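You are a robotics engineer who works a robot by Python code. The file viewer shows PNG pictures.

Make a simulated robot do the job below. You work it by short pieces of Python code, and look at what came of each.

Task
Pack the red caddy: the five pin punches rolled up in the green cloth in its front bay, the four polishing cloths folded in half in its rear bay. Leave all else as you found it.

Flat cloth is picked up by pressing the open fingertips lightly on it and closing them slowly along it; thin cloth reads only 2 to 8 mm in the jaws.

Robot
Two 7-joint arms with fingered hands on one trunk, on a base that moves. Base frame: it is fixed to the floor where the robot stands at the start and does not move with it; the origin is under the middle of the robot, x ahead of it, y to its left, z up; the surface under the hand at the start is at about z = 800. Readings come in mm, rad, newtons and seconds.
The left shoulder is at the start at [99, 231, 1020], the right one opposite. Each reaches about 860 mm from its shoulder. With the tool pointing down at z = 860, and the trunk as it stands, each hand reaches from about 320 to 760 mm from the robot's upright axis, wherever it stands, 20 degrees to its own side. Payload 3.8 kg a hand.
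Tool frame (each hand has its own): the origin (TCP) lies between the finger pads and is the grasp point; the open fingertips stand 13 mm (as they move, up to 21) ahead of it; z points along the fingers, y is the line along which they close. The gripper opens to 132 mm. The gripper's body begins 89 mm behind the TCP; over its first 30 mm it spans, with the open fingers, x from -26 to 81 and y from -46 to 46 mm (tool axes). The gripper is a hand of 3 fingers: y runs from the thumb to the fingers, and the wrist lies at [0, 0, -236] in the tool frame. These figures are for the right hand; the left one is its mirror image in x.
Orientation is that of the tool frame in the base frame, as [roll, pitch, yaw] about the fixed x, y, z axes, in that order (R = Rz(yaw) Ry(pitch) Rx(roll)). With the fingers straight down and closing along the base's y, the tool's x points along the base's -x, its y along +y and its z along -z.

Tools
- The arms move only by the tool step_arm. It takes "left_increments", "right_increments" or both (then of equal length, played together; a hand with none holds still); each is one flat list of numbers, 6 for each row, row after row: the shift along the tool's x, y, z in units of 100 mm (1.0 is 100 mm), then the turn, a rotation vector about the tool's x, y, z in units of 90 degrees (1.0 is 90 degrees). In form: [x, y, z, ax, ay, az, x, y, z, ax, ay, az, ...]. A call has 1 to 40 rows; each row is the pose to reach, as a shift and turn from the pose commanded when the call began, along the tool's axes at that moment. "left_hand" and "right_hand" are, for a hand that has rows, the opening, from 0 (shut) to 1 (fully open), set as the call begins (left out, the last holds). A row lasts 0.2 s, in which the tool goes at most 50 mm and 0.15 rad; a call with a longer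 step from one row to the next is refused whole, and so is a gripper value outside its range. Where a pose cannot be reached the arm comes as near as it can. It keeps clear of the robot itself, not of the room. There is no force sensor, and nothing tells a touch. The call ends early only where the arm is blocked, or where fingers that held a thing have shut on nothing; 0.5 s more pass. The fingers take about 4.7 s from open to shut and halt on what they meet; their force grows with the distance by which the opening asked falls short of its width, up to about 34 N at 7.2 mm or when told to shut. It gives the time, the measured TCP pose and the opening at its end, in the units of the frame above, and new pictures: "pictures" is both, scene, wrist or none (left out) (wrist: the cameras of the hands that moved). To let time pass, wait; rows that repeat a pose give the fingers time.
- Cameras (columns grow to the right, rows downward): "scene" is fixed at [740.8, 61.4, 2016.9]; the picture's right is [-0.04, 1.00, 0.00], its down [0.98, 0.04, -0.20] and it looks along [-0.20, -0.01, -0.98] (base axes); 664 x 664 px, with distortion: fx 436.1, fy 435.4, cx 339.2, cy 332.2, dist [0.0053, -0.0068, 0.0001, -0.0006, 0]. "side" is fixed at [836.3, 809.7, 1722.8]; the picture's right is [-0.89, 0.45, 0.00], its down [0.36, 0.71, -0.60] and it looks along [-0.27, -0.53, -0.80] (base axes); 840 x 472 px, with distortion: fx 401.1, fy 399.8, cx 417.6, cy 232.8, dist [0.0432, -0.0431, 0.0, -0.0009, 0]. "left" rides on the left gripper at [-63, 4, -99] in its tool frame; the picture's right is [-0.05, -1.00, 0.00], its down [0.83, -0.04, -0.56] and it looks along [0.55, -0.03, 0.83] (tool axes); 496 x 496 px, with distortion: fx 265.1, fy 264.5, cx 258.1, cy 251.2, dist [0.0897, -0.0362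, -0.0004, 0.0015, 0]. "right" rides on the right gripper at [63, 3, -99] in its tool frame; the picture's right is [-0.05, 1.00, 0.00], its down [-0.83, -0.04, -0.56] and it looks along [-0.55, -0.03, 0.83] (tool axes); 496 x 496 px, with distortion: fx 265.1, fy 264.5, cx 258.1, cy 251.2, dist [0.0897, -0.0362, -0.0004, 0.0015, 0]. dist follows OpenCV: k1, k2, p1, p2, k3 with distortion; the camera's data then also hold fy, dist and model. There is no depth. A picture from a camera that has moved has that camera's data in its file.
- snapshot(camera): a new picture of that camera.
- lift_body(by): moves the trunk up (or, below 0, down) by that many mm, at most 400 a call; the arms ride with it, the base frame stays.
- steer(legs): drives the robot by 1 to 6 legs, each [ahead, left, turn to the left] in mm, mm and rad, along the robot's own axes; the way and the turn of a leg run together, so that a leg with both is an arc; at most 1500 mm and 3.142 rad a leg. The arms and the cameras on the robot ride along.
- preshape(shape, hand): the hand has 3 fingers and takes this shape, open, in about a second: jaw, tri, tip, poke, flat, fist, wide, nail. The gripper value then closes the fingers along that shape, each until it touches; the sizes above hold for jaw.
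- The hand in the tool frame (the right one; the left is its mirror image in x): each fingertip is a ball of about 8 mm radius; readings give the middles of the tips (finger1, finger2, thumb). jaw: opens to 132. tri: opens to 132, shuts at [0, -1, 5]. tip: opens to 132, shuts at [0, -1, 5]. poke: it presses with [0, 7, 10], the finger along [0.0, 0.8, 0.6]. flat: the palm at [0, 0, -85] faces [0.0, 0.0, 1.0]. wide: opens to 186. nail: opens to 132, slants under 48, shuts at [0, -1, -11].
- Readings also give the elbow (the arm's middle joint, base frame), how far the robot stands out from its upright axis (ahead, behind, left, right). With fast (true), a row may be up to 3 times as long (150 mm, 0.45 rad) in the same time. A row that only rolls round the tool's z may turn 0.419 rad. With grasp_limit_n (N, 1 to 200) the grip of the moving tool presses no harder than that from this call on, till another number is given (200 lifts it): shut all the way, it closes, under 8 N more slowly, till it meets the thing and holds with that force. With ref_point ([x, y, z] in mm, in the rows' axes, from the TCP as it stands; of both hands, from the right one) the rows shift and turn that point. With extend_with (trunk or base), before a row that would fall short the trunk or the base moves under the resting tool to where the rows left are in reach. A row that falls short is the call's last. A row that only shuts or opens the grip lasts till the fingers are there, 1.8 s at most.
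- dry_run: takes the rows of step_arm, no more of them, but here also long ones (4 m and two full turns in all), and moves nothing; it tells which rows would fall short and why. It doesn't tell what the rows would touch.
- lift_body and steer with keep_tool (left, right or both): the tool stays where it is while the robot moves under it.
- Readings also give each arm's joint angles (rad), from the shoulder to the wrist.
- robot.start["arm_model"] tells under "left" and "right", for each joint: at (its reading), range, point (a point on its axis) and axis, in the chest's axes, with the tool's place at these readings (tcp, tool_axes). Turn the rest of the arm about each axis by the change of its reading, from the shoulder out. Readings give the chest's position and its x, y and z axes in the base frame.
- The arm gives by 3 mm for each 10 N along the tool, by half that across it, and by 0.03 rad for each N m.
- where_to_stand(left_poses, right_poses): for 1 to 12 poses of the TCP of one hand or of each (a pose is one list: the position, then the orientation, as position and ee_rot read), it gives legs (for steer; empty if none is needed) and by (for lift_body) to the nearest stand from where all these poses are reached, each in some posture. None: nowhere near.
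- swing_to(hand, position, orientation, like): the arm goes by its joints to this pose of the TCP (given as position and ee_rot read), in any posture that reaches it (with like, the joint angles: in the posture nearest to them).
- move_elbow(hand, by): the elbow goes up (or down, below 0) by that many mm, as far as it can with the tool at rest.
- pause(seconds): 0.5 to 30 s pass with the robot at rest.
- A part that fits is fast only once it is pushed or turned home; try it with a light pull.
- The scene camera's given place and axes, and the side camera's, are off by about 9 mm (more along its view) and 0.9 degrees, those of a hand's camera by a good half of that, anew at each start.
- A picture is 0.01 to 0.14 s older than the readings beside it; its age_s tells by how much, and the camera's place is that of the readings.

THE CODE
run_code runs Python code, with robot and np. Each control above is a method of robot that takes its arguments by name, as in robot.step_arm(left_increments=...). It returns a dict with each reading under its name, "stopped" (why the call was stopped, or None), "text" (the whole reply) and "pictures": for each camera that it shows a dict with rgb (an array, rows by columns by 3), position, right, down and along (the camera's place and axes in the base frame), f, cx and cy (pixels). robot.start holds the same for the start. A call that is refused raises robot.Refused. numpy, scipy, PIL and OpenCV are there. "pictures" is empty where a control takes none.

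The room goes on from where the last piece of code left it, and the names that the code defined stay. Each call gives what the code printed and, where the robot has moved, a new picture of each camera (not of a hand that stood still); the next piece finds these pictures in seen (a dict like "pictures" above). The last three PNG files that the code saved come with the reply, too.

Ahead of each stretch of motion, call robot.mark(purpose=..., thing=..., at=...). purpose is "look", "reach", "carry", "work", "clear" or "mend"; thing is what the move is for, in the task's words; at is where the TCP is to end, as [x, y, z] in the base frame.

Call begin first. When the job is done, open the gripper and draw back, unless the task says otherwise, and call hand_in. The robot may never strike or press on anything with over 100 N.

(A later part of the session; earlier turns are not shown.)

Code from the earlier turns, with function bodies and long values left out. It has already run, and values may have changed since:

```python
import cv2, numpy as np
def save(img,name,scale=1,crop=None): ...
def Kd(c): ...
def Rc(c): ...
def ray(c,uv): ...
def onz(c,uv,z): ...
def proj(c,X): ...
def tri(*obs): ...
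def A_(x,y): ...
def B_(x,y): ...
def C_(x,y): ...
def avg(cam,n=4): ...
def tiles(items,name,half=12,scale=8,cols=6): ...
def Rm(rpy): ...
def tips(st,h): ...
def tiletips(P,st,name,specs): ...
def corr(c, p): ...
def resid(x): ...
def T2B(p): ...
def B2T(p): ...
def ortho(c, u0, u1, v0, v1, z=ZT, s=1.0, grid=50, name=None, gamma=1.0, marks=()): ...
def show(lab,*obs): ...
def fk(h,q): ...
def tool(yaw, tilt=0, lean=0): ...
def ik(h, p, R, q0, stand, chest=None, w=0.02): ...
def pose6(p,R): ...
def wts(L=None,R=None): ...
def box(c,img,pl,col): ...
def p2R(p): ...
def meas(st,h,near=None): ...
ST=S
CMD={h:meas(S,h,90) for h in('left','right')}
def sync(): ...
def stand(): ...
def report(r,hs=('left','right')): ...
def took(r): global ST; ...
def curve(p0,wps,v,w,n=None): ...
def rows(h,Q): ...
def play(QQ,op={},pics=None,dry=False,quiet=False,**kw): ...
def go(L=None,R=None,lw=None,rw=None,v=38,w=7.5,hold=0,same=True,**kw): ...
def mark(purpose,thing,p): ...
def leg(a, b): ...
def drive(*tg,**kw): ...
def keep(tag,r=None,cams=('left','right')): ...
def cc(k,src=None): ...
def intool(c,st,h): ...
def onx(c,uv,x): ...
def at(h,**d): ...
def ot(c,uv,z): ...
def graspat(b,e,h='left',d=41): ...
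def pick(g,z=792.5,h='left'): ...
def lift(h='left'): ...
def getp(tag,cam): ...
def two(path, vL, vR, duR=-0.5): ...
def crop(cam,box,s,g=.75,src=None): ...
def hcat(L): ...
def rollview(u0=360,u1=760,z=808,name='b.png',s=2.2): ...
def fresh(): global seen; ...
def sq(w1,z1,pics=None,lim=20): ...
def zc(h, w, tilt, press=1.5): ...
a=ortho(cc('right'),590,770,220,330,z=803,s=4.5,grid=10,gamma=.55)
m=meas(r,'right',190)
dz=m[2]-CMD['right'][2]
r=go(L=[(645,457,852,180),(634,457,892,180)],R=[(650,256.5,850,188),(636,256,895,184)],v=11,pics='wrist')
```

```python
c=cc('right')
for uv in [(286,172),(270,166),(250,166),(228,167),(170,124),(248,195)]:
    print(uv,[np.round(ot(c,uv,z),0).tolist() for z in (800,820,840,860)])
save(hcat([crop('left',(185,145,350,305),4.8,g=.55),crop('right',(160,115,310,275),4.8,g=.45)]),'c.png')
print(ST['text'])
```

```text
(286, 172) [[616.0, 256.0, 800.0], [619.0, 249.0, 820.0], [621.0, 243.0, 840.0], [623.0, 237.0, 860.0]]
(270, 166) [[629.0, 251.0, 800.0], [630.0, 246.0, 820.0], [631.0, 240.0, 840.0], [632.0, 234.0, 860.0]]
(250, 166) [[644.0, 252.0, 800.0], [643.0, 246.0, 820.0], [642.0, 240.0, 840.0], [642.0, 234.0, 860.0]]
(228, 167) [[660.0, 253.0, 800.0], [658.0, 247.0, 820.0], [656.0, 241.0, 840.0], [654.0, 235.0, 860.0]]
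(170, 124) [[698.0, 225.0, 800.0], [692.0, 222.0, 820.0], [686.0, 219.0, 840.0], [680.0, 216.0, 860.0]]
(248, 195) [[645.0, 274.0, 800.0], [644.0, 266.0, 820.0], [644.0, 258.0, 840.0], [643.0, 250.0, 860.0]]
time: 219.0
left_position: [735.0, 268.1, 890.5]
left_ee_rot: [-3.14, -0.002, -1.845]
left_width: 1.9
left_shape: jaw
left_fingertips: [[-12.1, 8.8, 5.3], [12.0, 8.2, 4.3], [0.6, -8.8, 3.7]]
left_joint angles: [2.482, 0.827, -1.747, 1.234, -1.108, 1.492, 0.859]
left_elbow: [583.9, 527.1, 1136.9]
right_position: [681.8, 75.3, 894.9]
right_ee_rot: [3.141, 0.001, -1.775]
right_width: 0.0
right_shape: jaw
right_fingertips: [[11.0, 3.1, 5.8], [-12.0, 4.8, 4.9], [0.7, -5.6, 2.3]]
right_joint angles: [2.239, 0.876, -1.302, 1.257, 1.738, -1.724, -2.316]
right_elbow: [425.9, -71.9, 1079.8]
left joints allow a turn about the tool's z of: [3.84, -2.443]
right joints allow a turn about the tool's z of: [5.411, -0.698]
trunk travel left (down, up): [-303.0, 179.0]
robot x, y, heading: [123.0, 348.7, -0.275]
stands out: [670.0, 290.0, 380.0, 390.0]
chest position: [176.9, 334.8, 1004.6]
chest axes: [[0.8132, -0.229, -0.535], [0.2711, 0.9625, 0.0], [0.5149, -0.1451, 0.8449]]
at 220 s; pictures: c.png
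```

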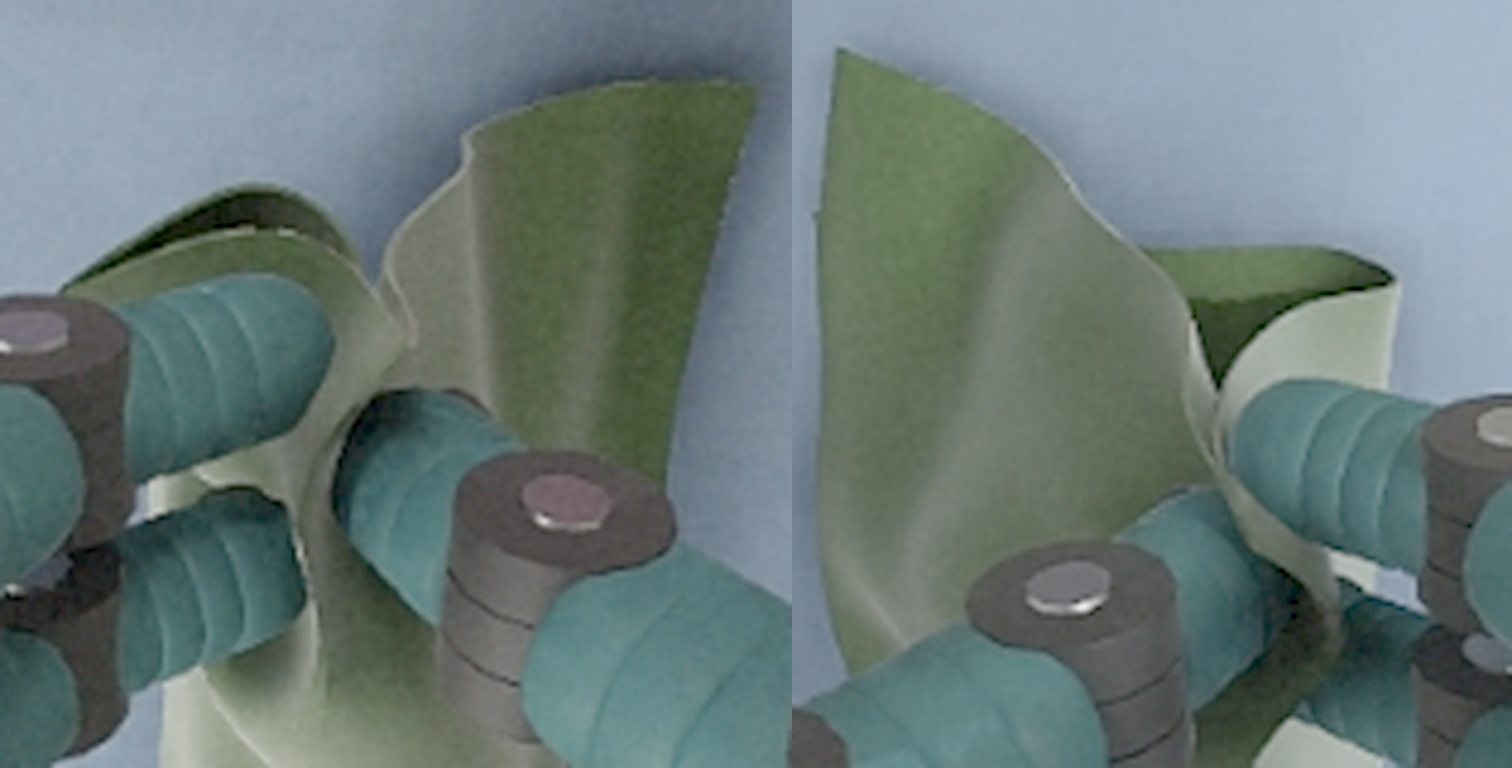

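```python
mark('mend','green cloth roll with the pin punches',(603,258,834))
r=go(L=[(642,457,866,180),(648,457,848,180)],R=[(618,257,862,186),(600,259,834,188)],v=16,pics='wrist')
fresh()
a=ortho(cc('right'),570,770,200,330,z=803,s=4,grid=10,gamma=.55)
save(hcat([a,crop('right',(40,110,360,430),2.5,g=.55)]),'a.png')
rollview(560,780,z=808)
```

```text
t 221.8 stopped None
  left [648.3 456.7 847.7 179.9   0.   -0.1] off [ 0.3 -0.3 -0.3 -0.1  0.  -0.1] w 1.9 tips [[-12.1, 8.8, 5.3], [12.0, 8.2, 4.3], [0.6, -8.8, 3.7]]
  right [600.1 259.4 834.4 188.1   0.   -0. ] off [ 0.1  0.4  0.4  0.1  0.  -0. ] w 0.0 tips [[11.0, 3.1, 5.8], [-11.6, 2.8, 4.7], [0.7, -5.6, 2.3]]
at 222 s; pictures: scene, right, left, side, a.png, b.png
```

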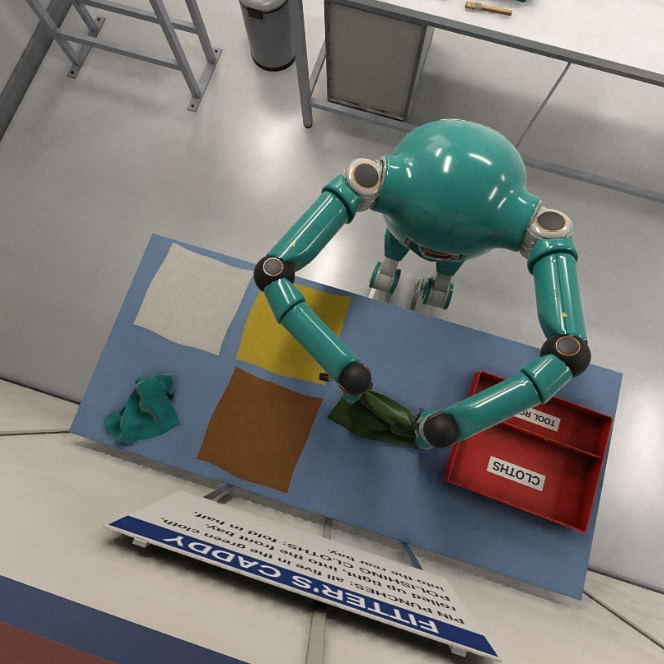

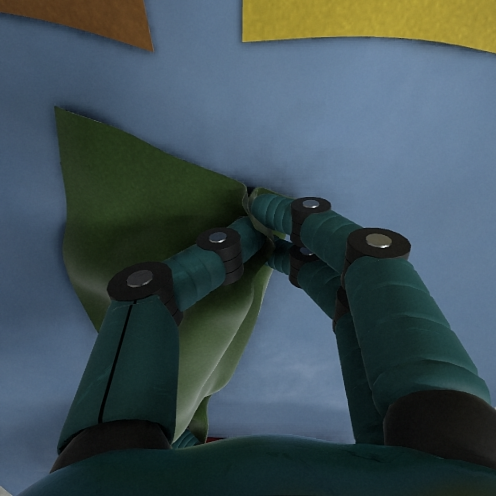

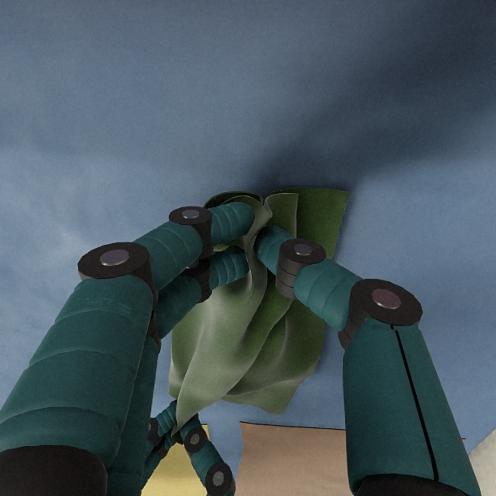

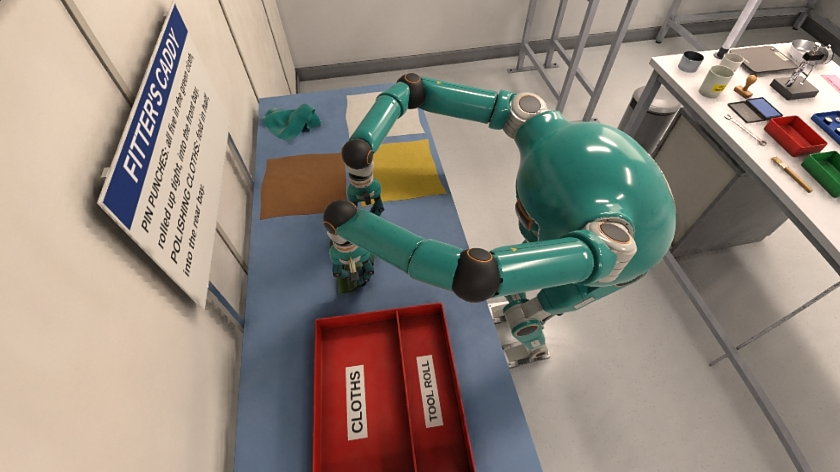

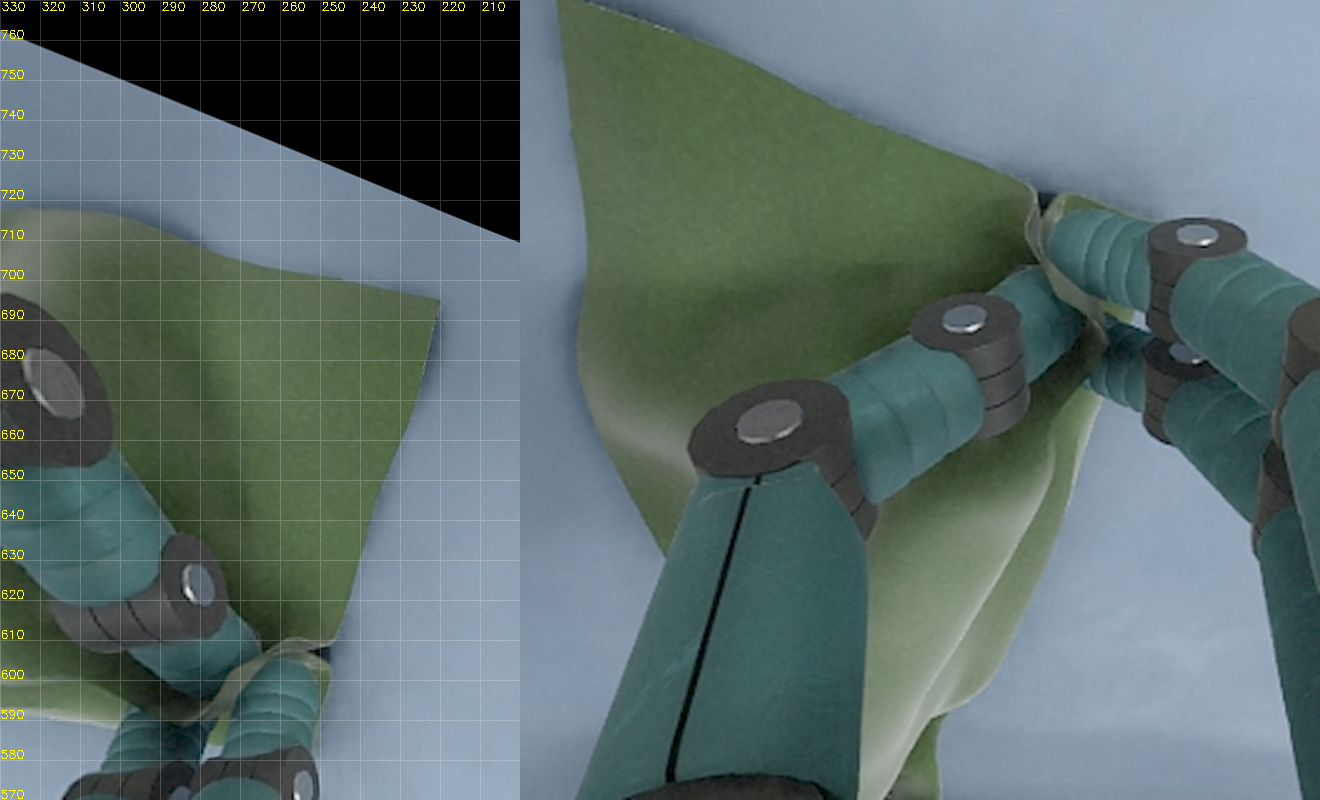

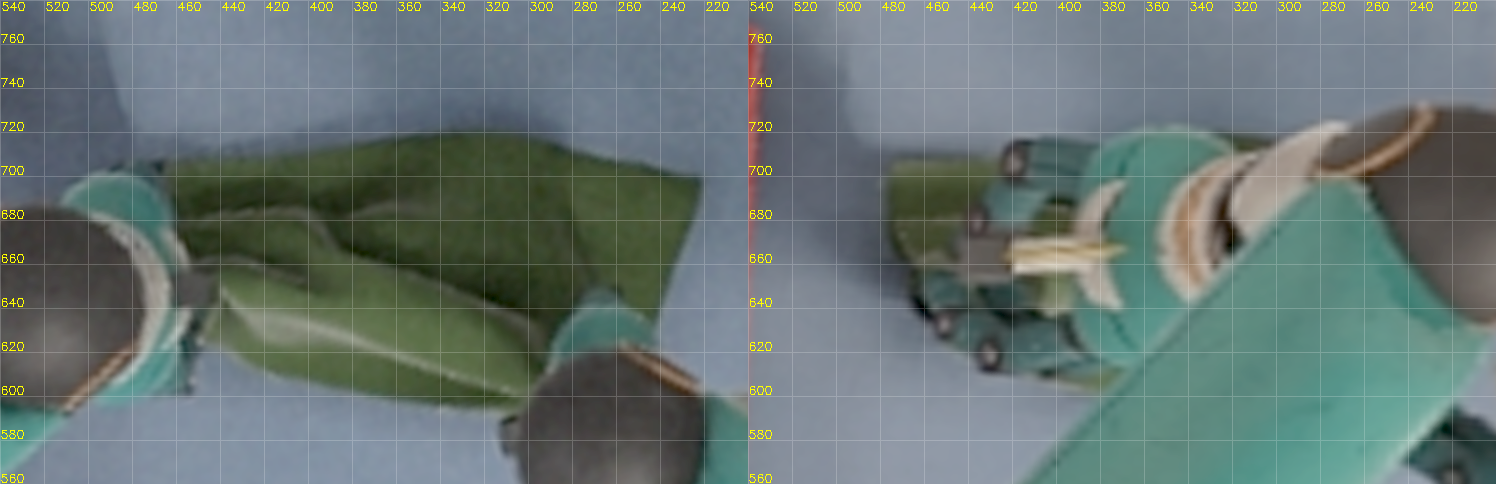

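```python
mark('mend','green cloth roll with the pin punches',(669,258,813))
r=go(R=[(600,259,838,188),(602,259,862,188),(640,258,868,189),(669,258,840,190),(669,258,813,190)],rw=40,v=16,w=6,pics='wrist')
fresh()
a=ortho(cc('right'),570,770,200,330,z=803,s=4,grid=10,gamma=.55)
save(hcat([a,crop('right',(110,110,430,430),2.5,g=.55)]),'a.png')
```

```text
t 224.5 stopped None
  right [669.5 258.2 815.  189.8  -0.3   0.3] off [ 0.5  0.2  2.  -0.2 -0.3  0.3] w 41.2 tips [[11.5, 28.4, 5.0], [-12.2, 27.2, 4.9], [-0.9, -28.6, 3.7]]
at 224 s; pictures: scene, right, side, a.png
```

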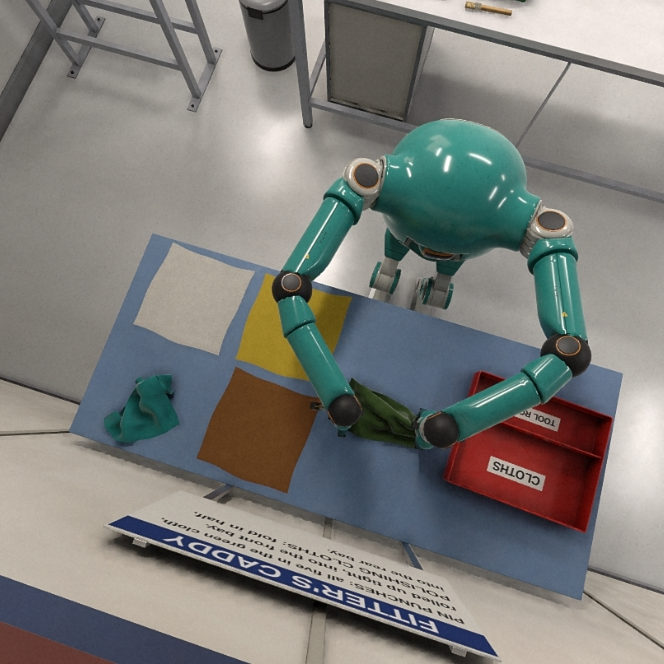

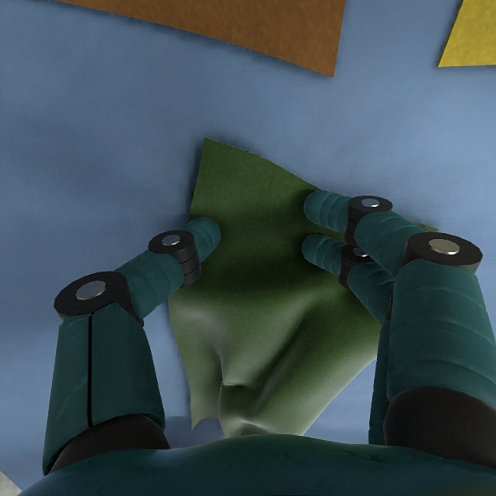

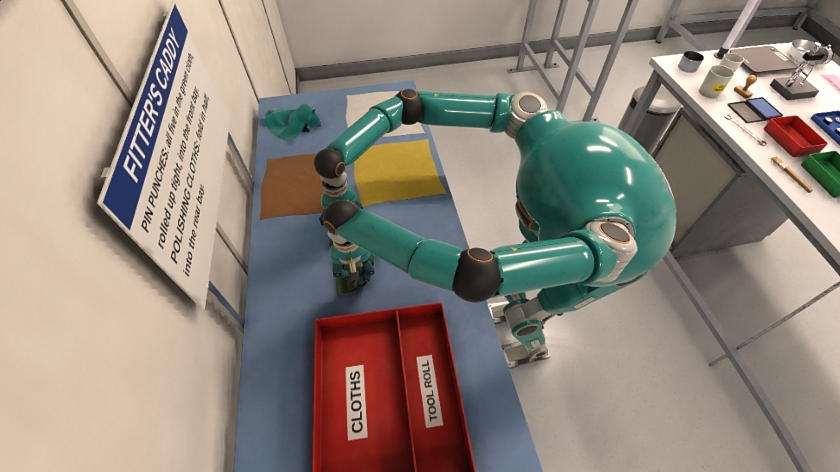

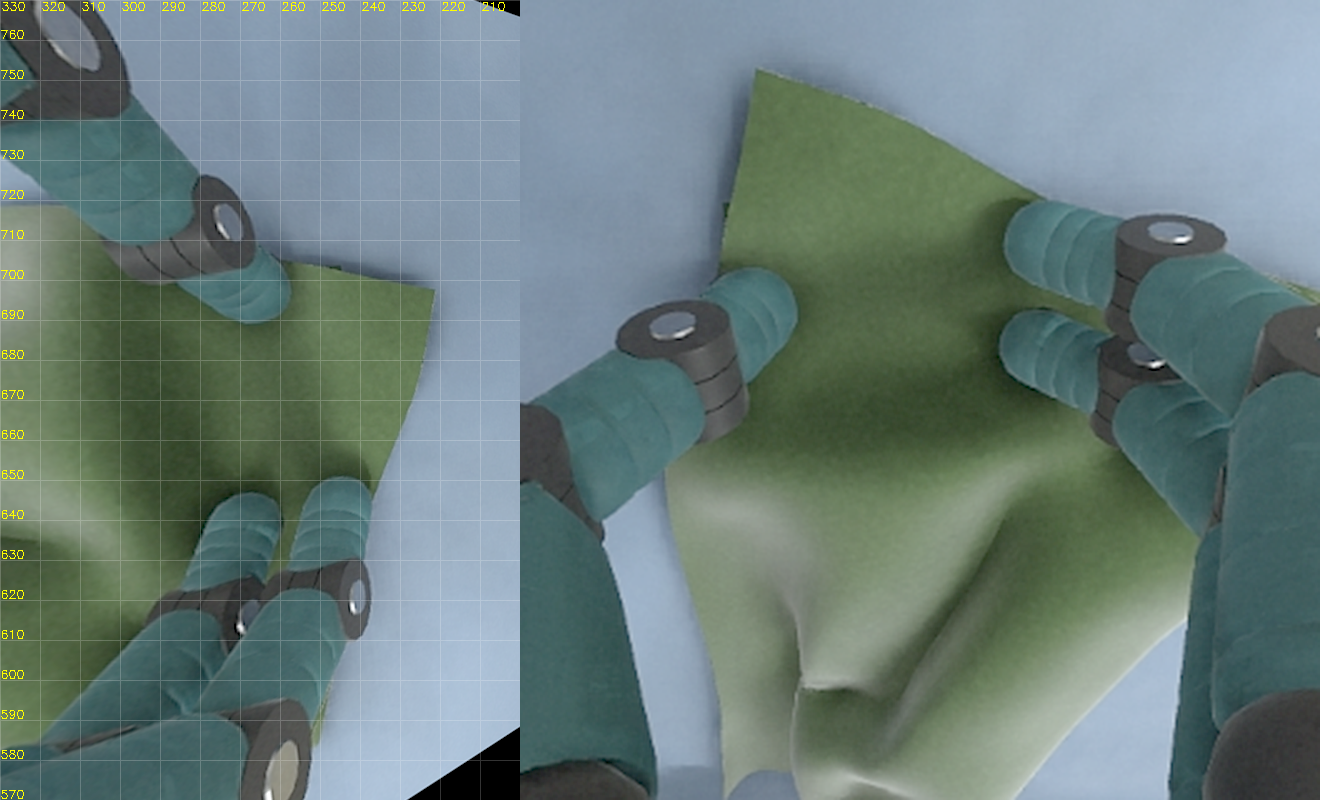

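```python
mark('mend','green cloth roll with the pin punches',(610,258,850))
d=np.array([np.cos(np.radians(10)),np.sin(np.radians(10))])
Q=np.array([at('right',du=-d[0]*20*k,dv=-d[1]*20*k,z=812.8) for k in np.r_[np.linspace(1/8,1,8),1,1]])
r=play({'right':Q},{'right':0},grasp_limit_n=32,pics='wrist')
p1=crop('right',(130,110,400,330),2.8,g=.55,src=r['pictures'])
r=go(R=[(640,257,830,188),(612,260,846,185)],v=12,w=6,pics='wrist')
fresh()
save(hcat([p1,crop('right',(90,110,360,330),2.8,g=.55)]),'a.png')
rollview(560,780,z=808)
```

```text
t 227.0 stopped None
  right [649.1 255.5 816.1 190.   -0.    0.4] off [-0.2  1.   3.3 -0.  -0.   0.4] w 0.0 tips [[12.5, 5.2, 5.2], [-12.5, 4.4, 6.8], [0.1, -13.0, 5.3]]
t 229.0 stopped None
  right [612.5 260.4 845.8 184.9  -0.    0. ] off [ 0.5  0.4 -0.2 -0.1 -0.   0. ] w 0.0 tips [[12.2, 2.7, 4.3], [-11.5, 1.5, 4.6], [0.0, -8.4, 2.2]]
at 229 s; pictures: scene, right, side, a.png, b.png
```

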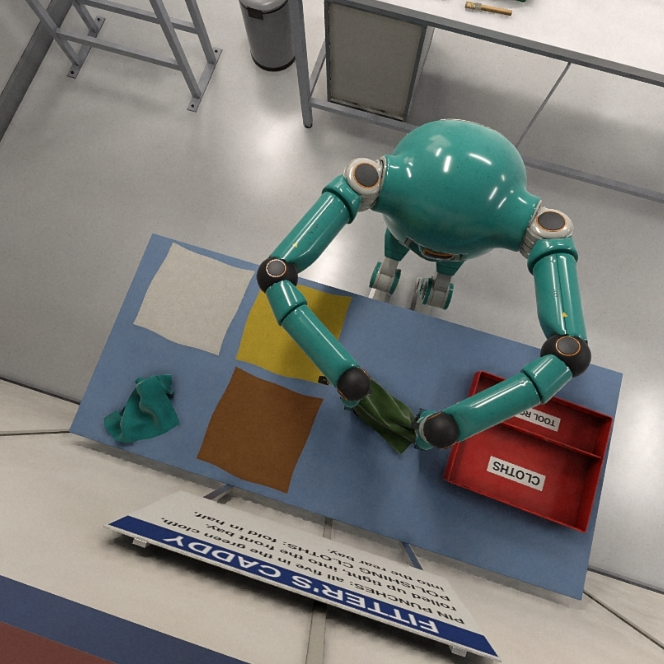

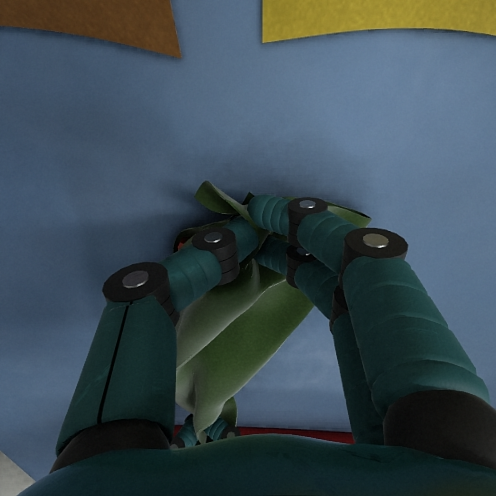

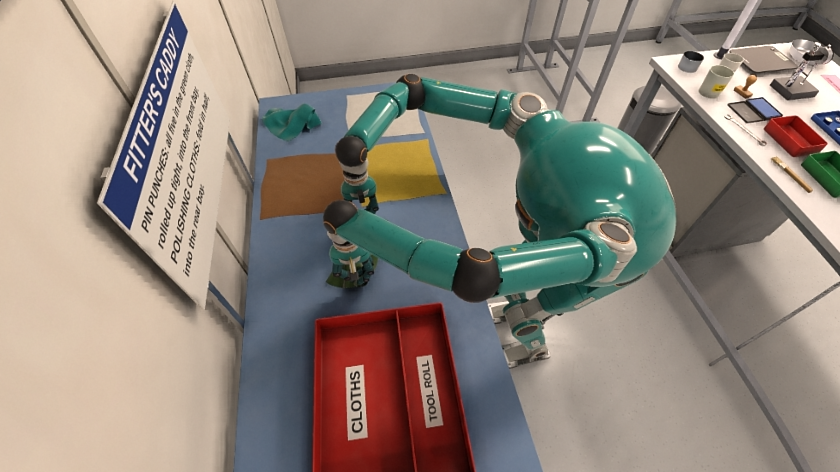

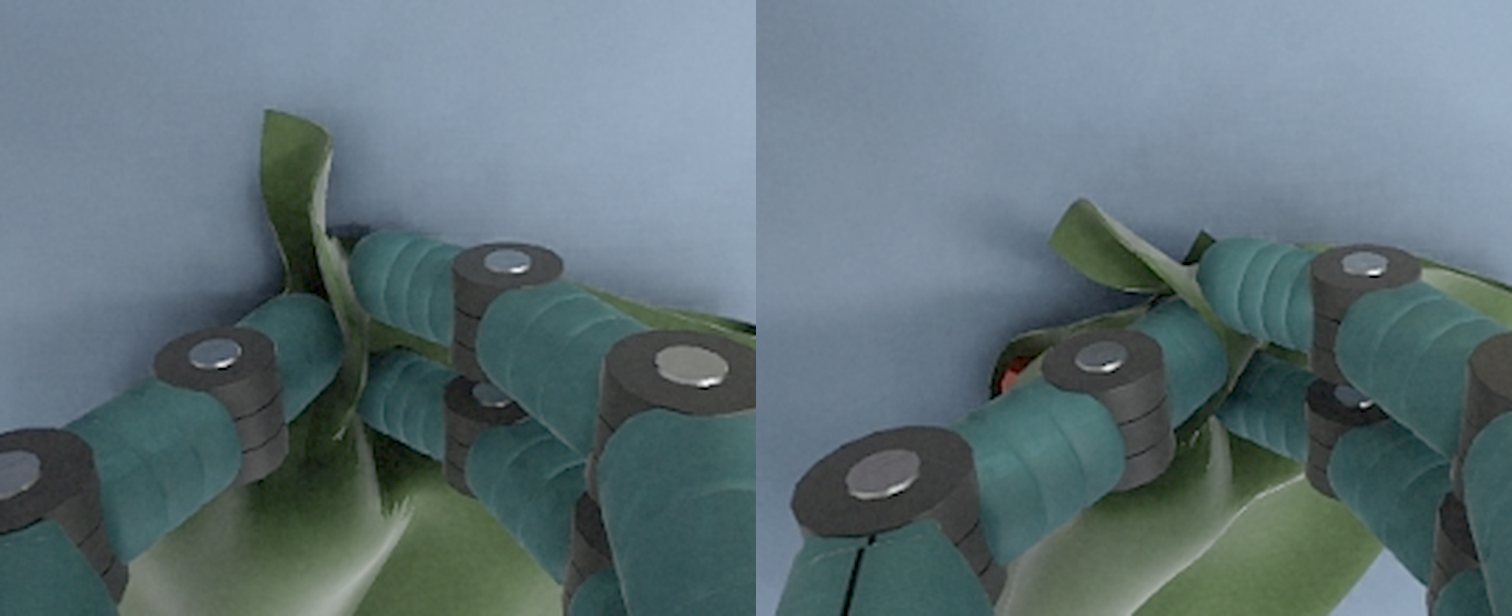

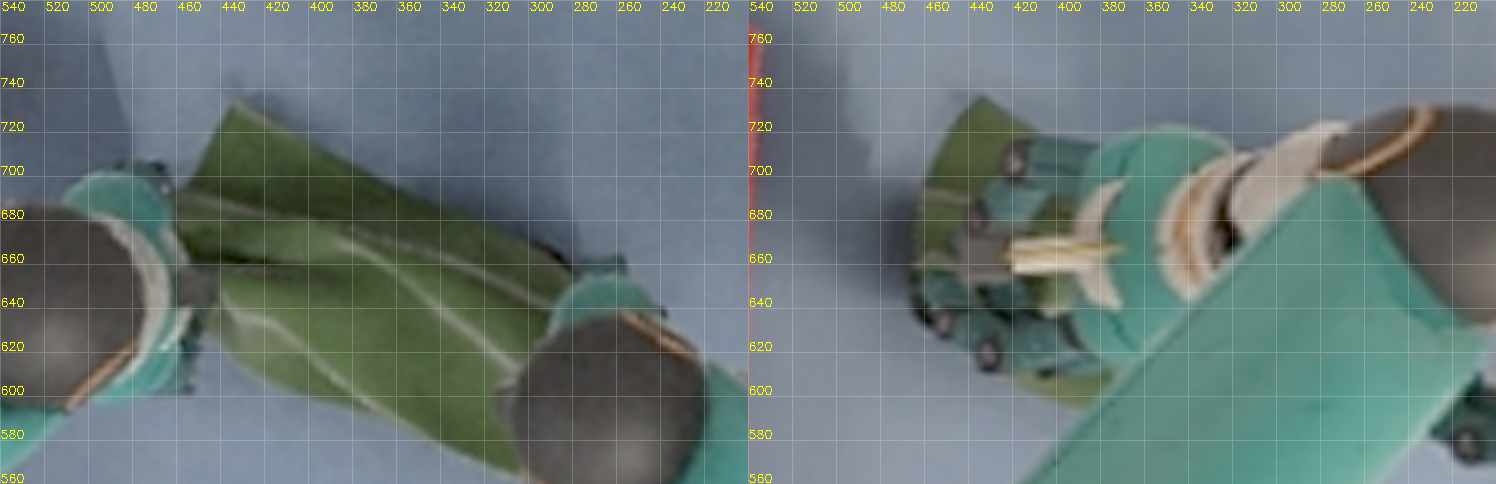

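```python
c=cc('right')
for uv in [(182,244),(175,245),(180,232),(225,220),(249,193),(205,181),(370,217)]:
    print(uv,[np.round(ot(c,uv,z),0).tolist() for z in (801,815,830)])
save(hcat([crop('right',(160,170,290,290),6.5,g=.45),crop('left',(140,200,380,460),3,g=.6)]),'c.png')
```

```text
(182, 244) [[663.0, 294.0, 801.0], [659.0, 286.0, 815.0], [654.0, 276.0, 830.0]]
(175, 245) [[668.0, 295.0, 801.0], [663.0, 286.0, 815.0], [658.0, 277.0, 830.0]]
(180, 232) [[663.0, 285.0, 801.0], [659.0, 277.0, 815.0], [654.0, 268.0, 830.0]]
(225, 220) [[634.0, 276.0, 801.0], [632.0, 268.0, 815.0], [630.0, 261.0, 830.0]]
(249, 193) [[619.0, 257.0, 801.0], [619.0, 252.0, 815.0], [618.0, 246.0, 830.0]]
(205, 181) [[644.0, 251.0, 801.0], [642.0, 246.0, 815.0], [639.0, 241.0, 830.0]]
(370, 217) [[544.0, 271.0, 801.0], [551.0, 264.0, 815.0], [558.0, 257.0, 830.0]]
at 229 s; pictures: c.png
```

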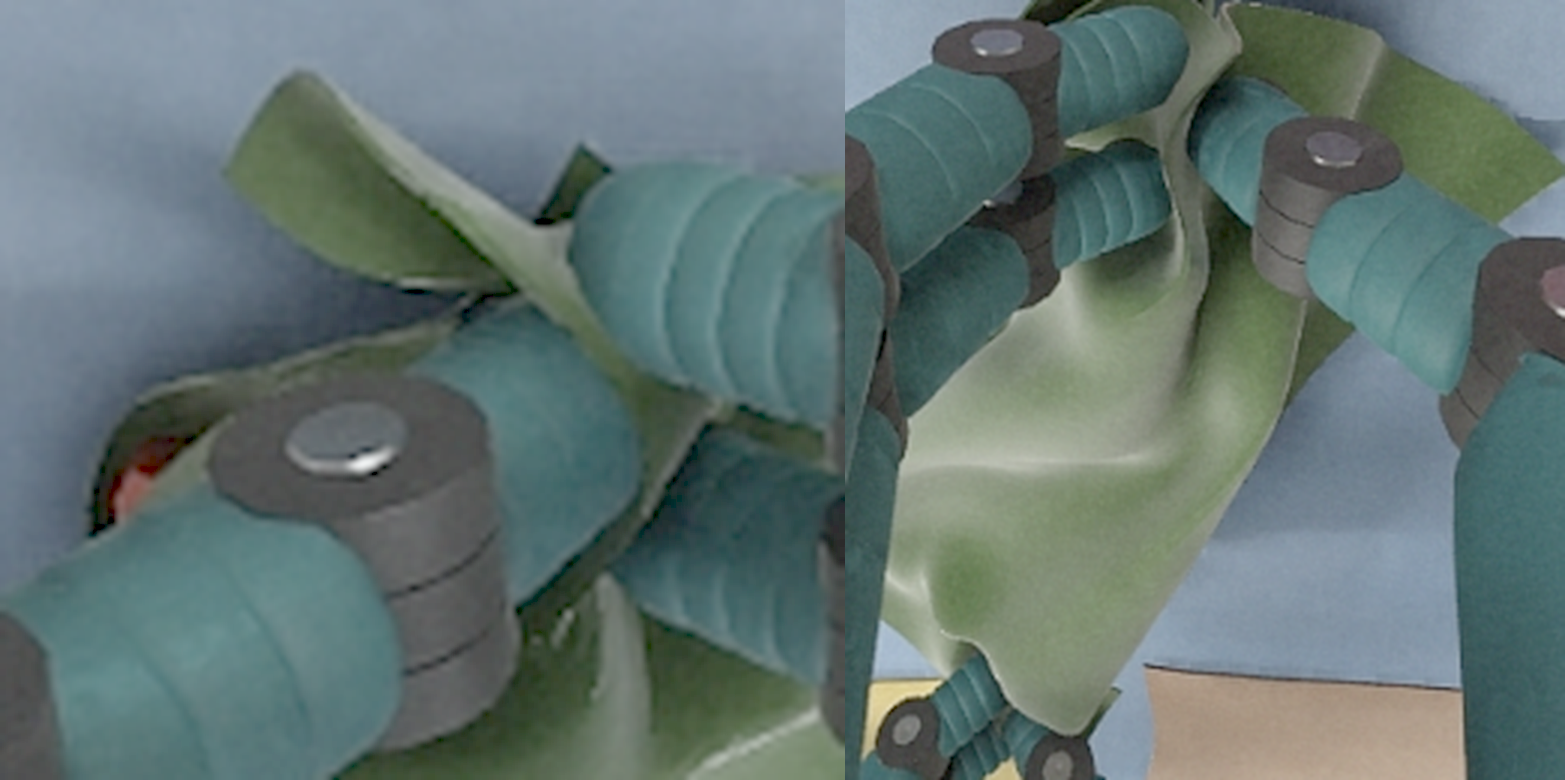

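```python
mark('mend','green cloth roll with the pin punches',(500,320,835))
r=go(R=[(590,268,880,182),(540,292,872,172),(500,322,836,165)],v=22,w=6,pics='wrist')
fresh()
rollview(460,760,z=808)
save(hcat([crop('left',(100,140,400,496),2.2,g=.6),crop('right',(0,140,330,496),2.2,g=.6)]),'c.png')
```

```text
t 231.6 stopped None
  right [500.6 322.  835.7 164.9  -0.3   0. ] off [ 0.6 -0.  -0.3 -0.1 -0.3  0. ] w 0.0 tips [[12.2, 2.7, 4.3], [-11.5, 1.5, 4.6], [0.0, -8.4, 2.2]]
at 232 s; pictures: scene, right, side, b.png, c.png
```

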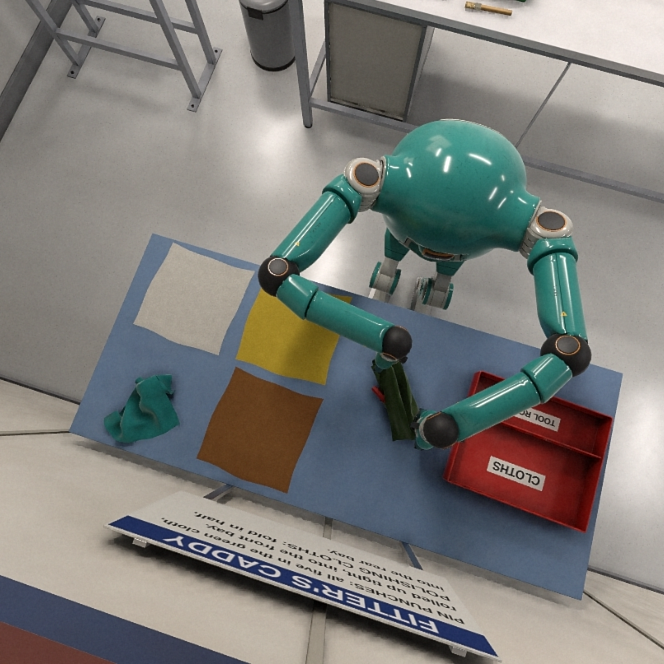

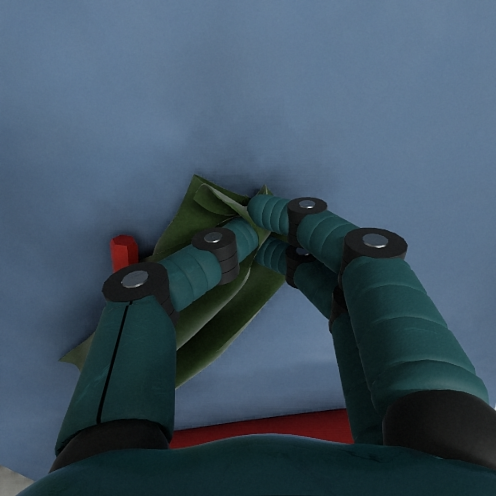

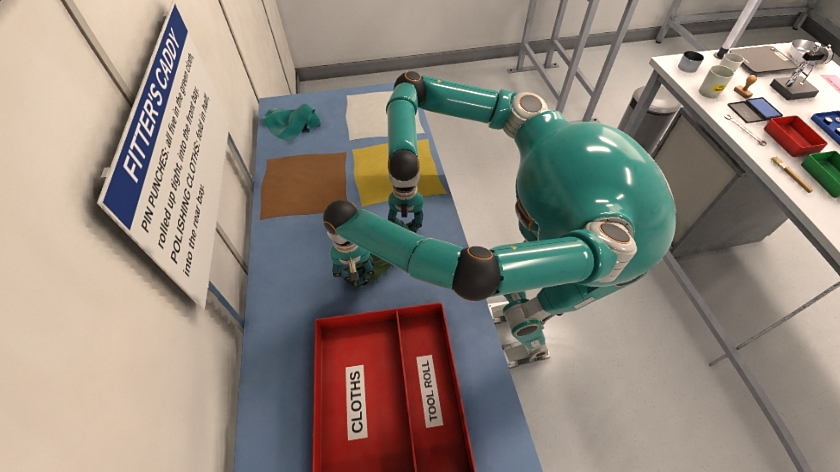

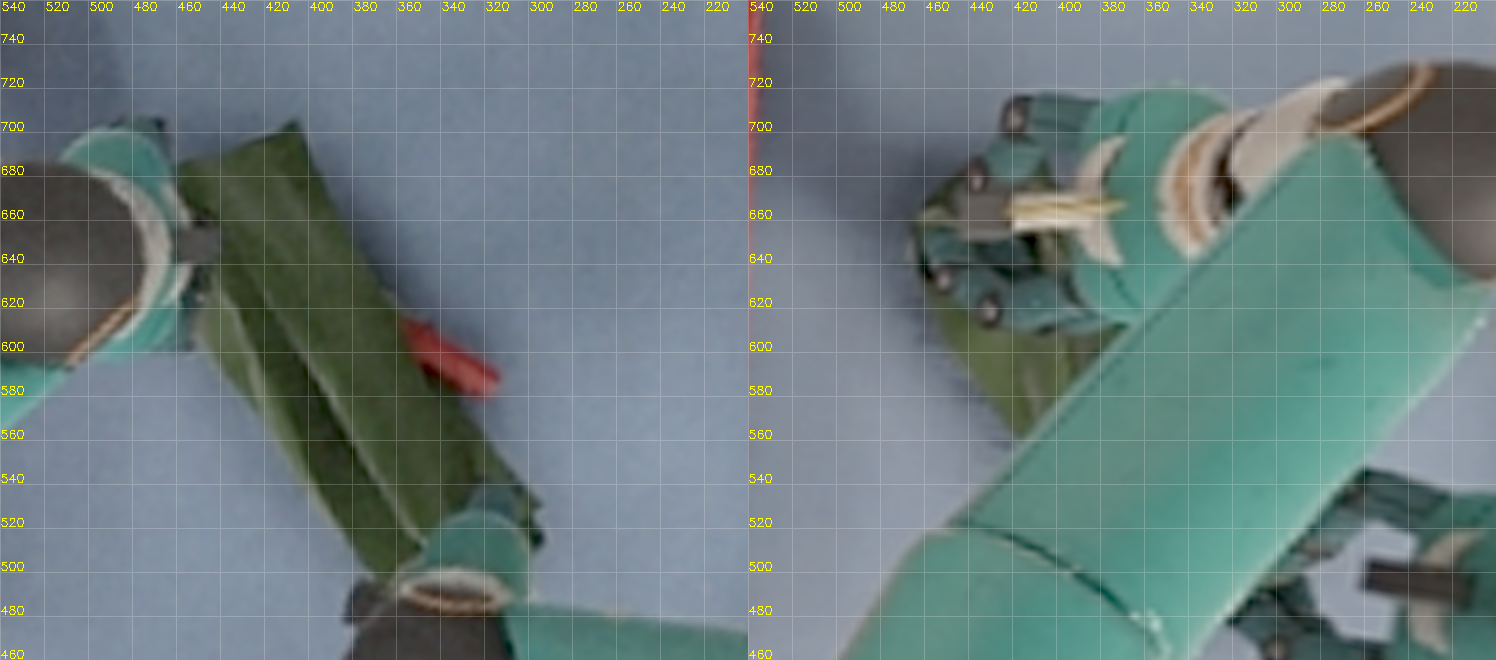

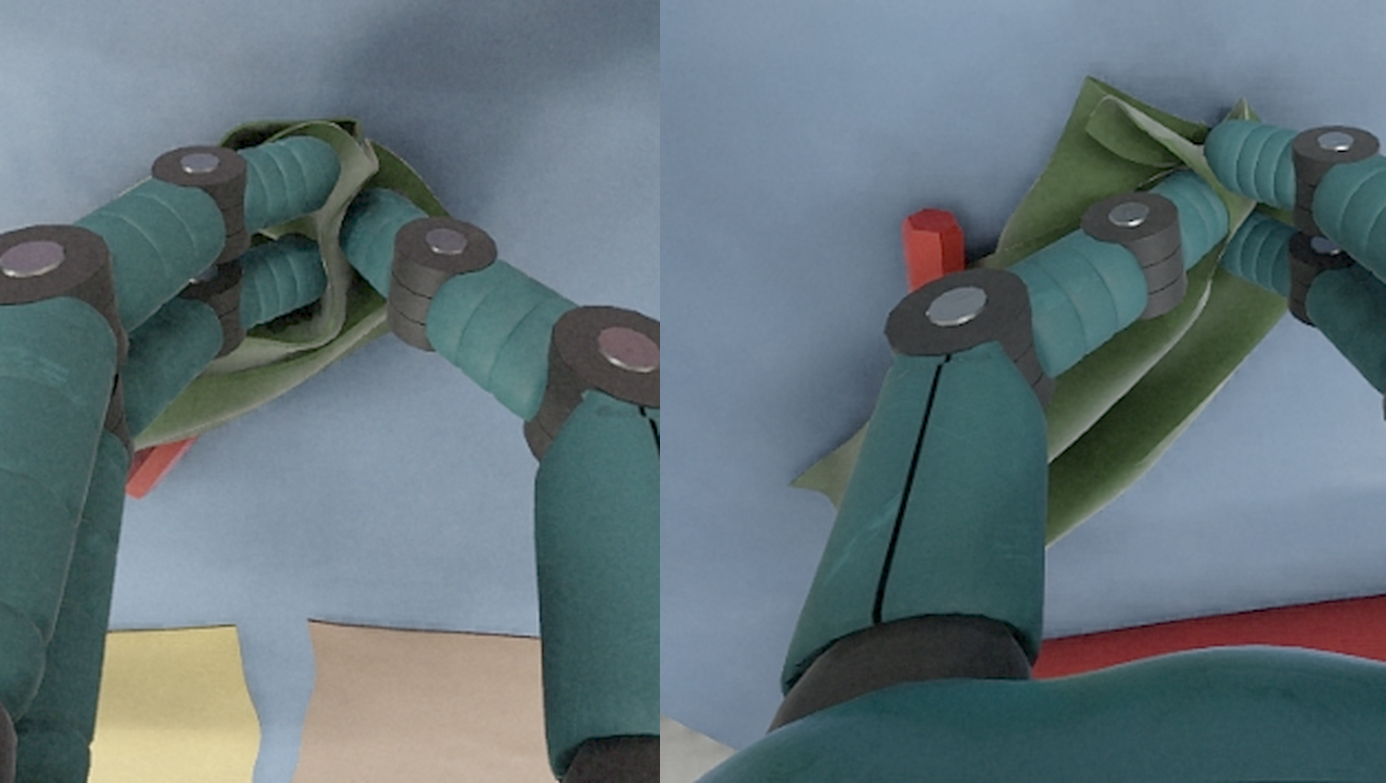

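```python
mark('mend','green cloth roll with the pin punches',(668,256,830))
arc=[(648-201*np.sin(np.radians(a)),457-201*np.cos(np.radians(a)),z,185-a*20/47.5) for a,z in((36,830),(22,829),(8,829),(-6,830))]
r=go(R=arc,v=18,w=6,pics='wrist')
fresh()
rollview(520,780,z=808)
save(hcat([crop('left',(140,140,440,496),2.2,g=.6),crop('right',(80,140,410,496),2.2,g=.6)]),'c.png')
```

```text
t 234.6 stopped None
  right [669.5 256.9 830.2 187.4  -0.3  -0.1] off [ 0.5 -0.2  0.2 -0.1 -0.3 -0.1] w 0.0 tips [[12.0, 0.8, 4.0], [-11.5, 1.5, 4.6], [-0.5, -8.3, 3.1]]
at 235 s; pictures: scene, right, side, b.png, c.png
```

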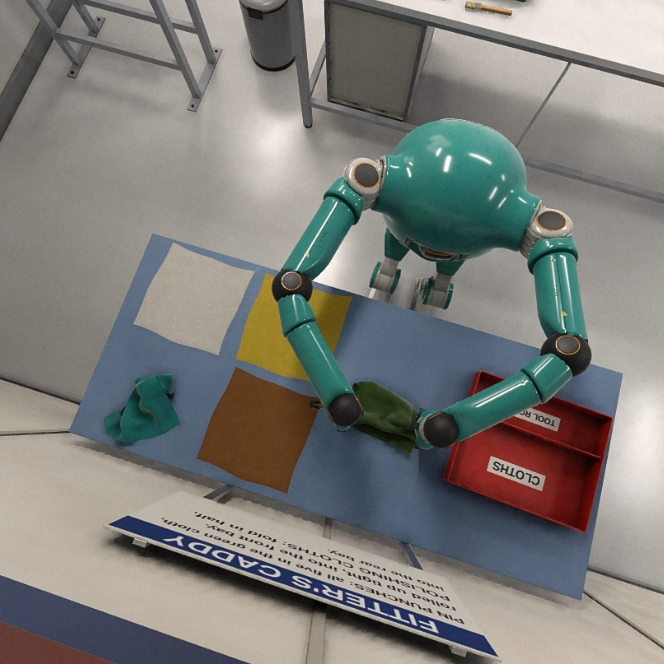

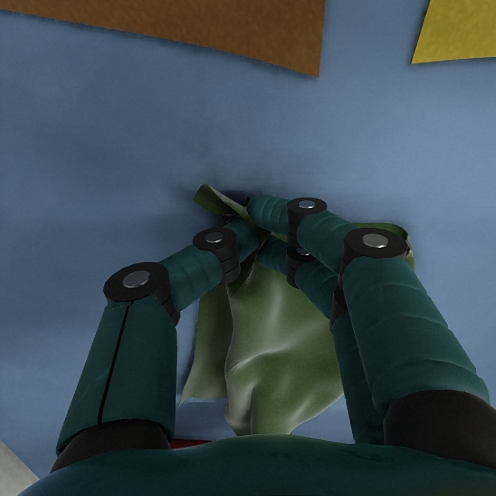

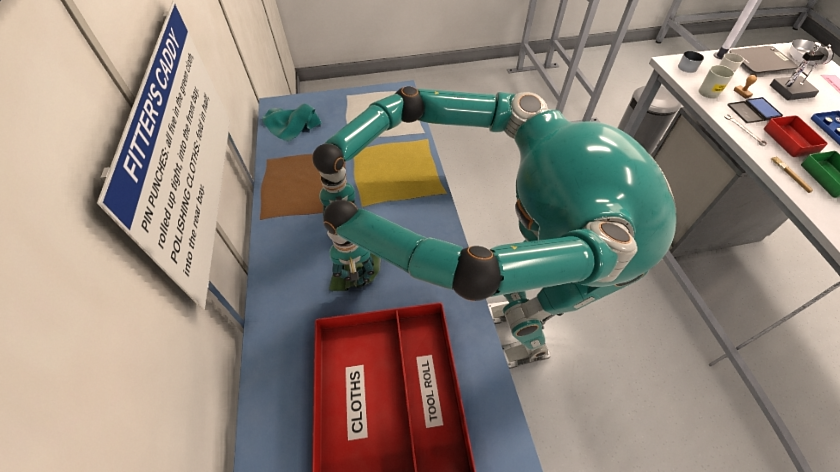

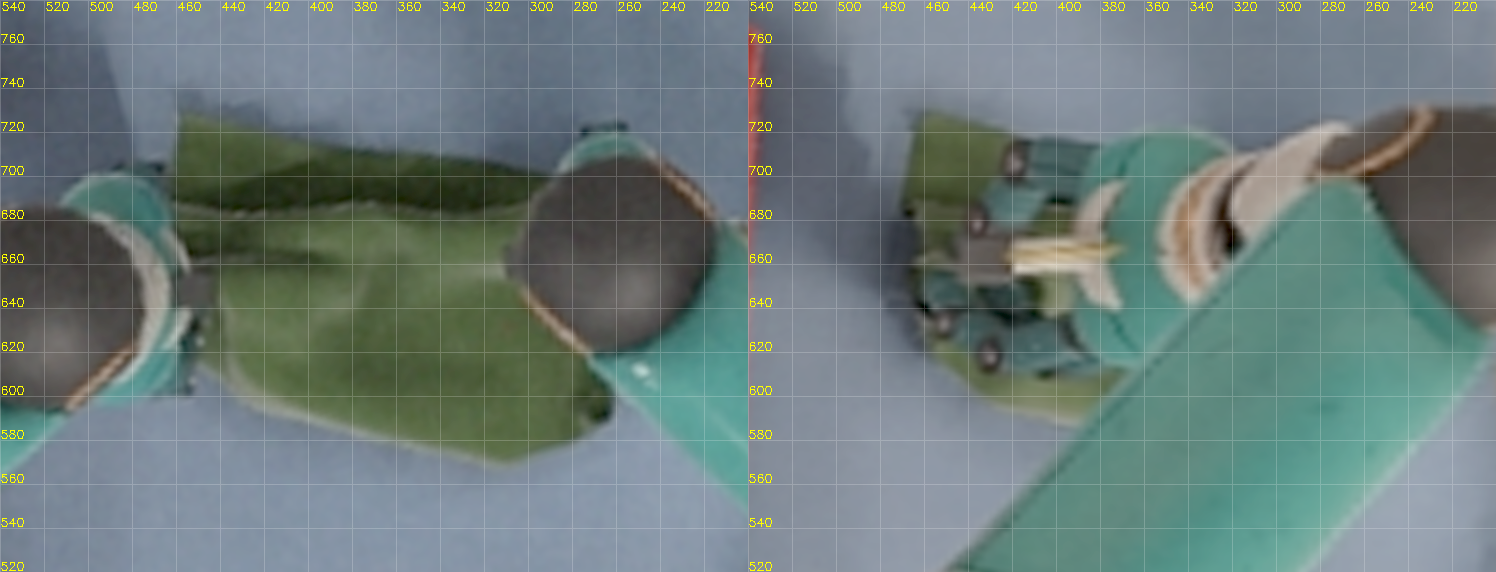

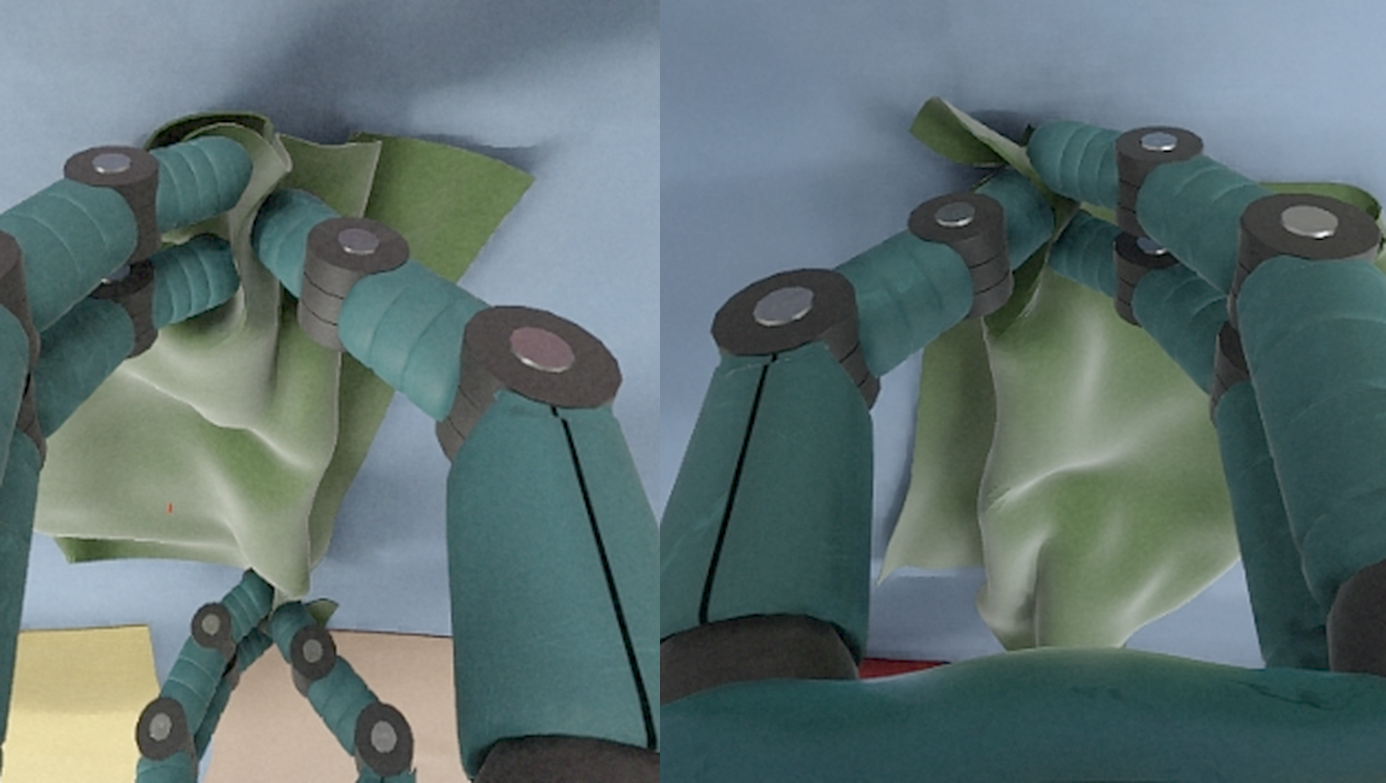

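```python
mark('mend','green cloth roll with the pin punches',(700,447,860))
r=go(L=[(648,457,838,180),(648,457,840,180),(650,457,872,180),(680,452,878,180),(700,447,866,180)],lw=36,v=14,w=6,pics='wrist')
fresh()
rollview(540,780,z=808)
a=ortho(cc('left'),570,770,370,500,z=806,s=4,grid=10,gamma=.55)
save(hcat([a,crop('left',(60,130,400,450),2.5,g=.55)]),'a.png')
```

```text
t 236.9 stopped None
  left [700.5 447.6 865.  179.9   0.   -0.2] off [ 0.5  0.6 -1.  -0.1  0.  -0.2] w 36.3 tips [[-12.4, 25.8, 5.5], [12.2, 26.4, 5.2], [0.5, -26.6, 4.6]]
at 237 s; pictures: scene, left, side, b.png, a.png
```

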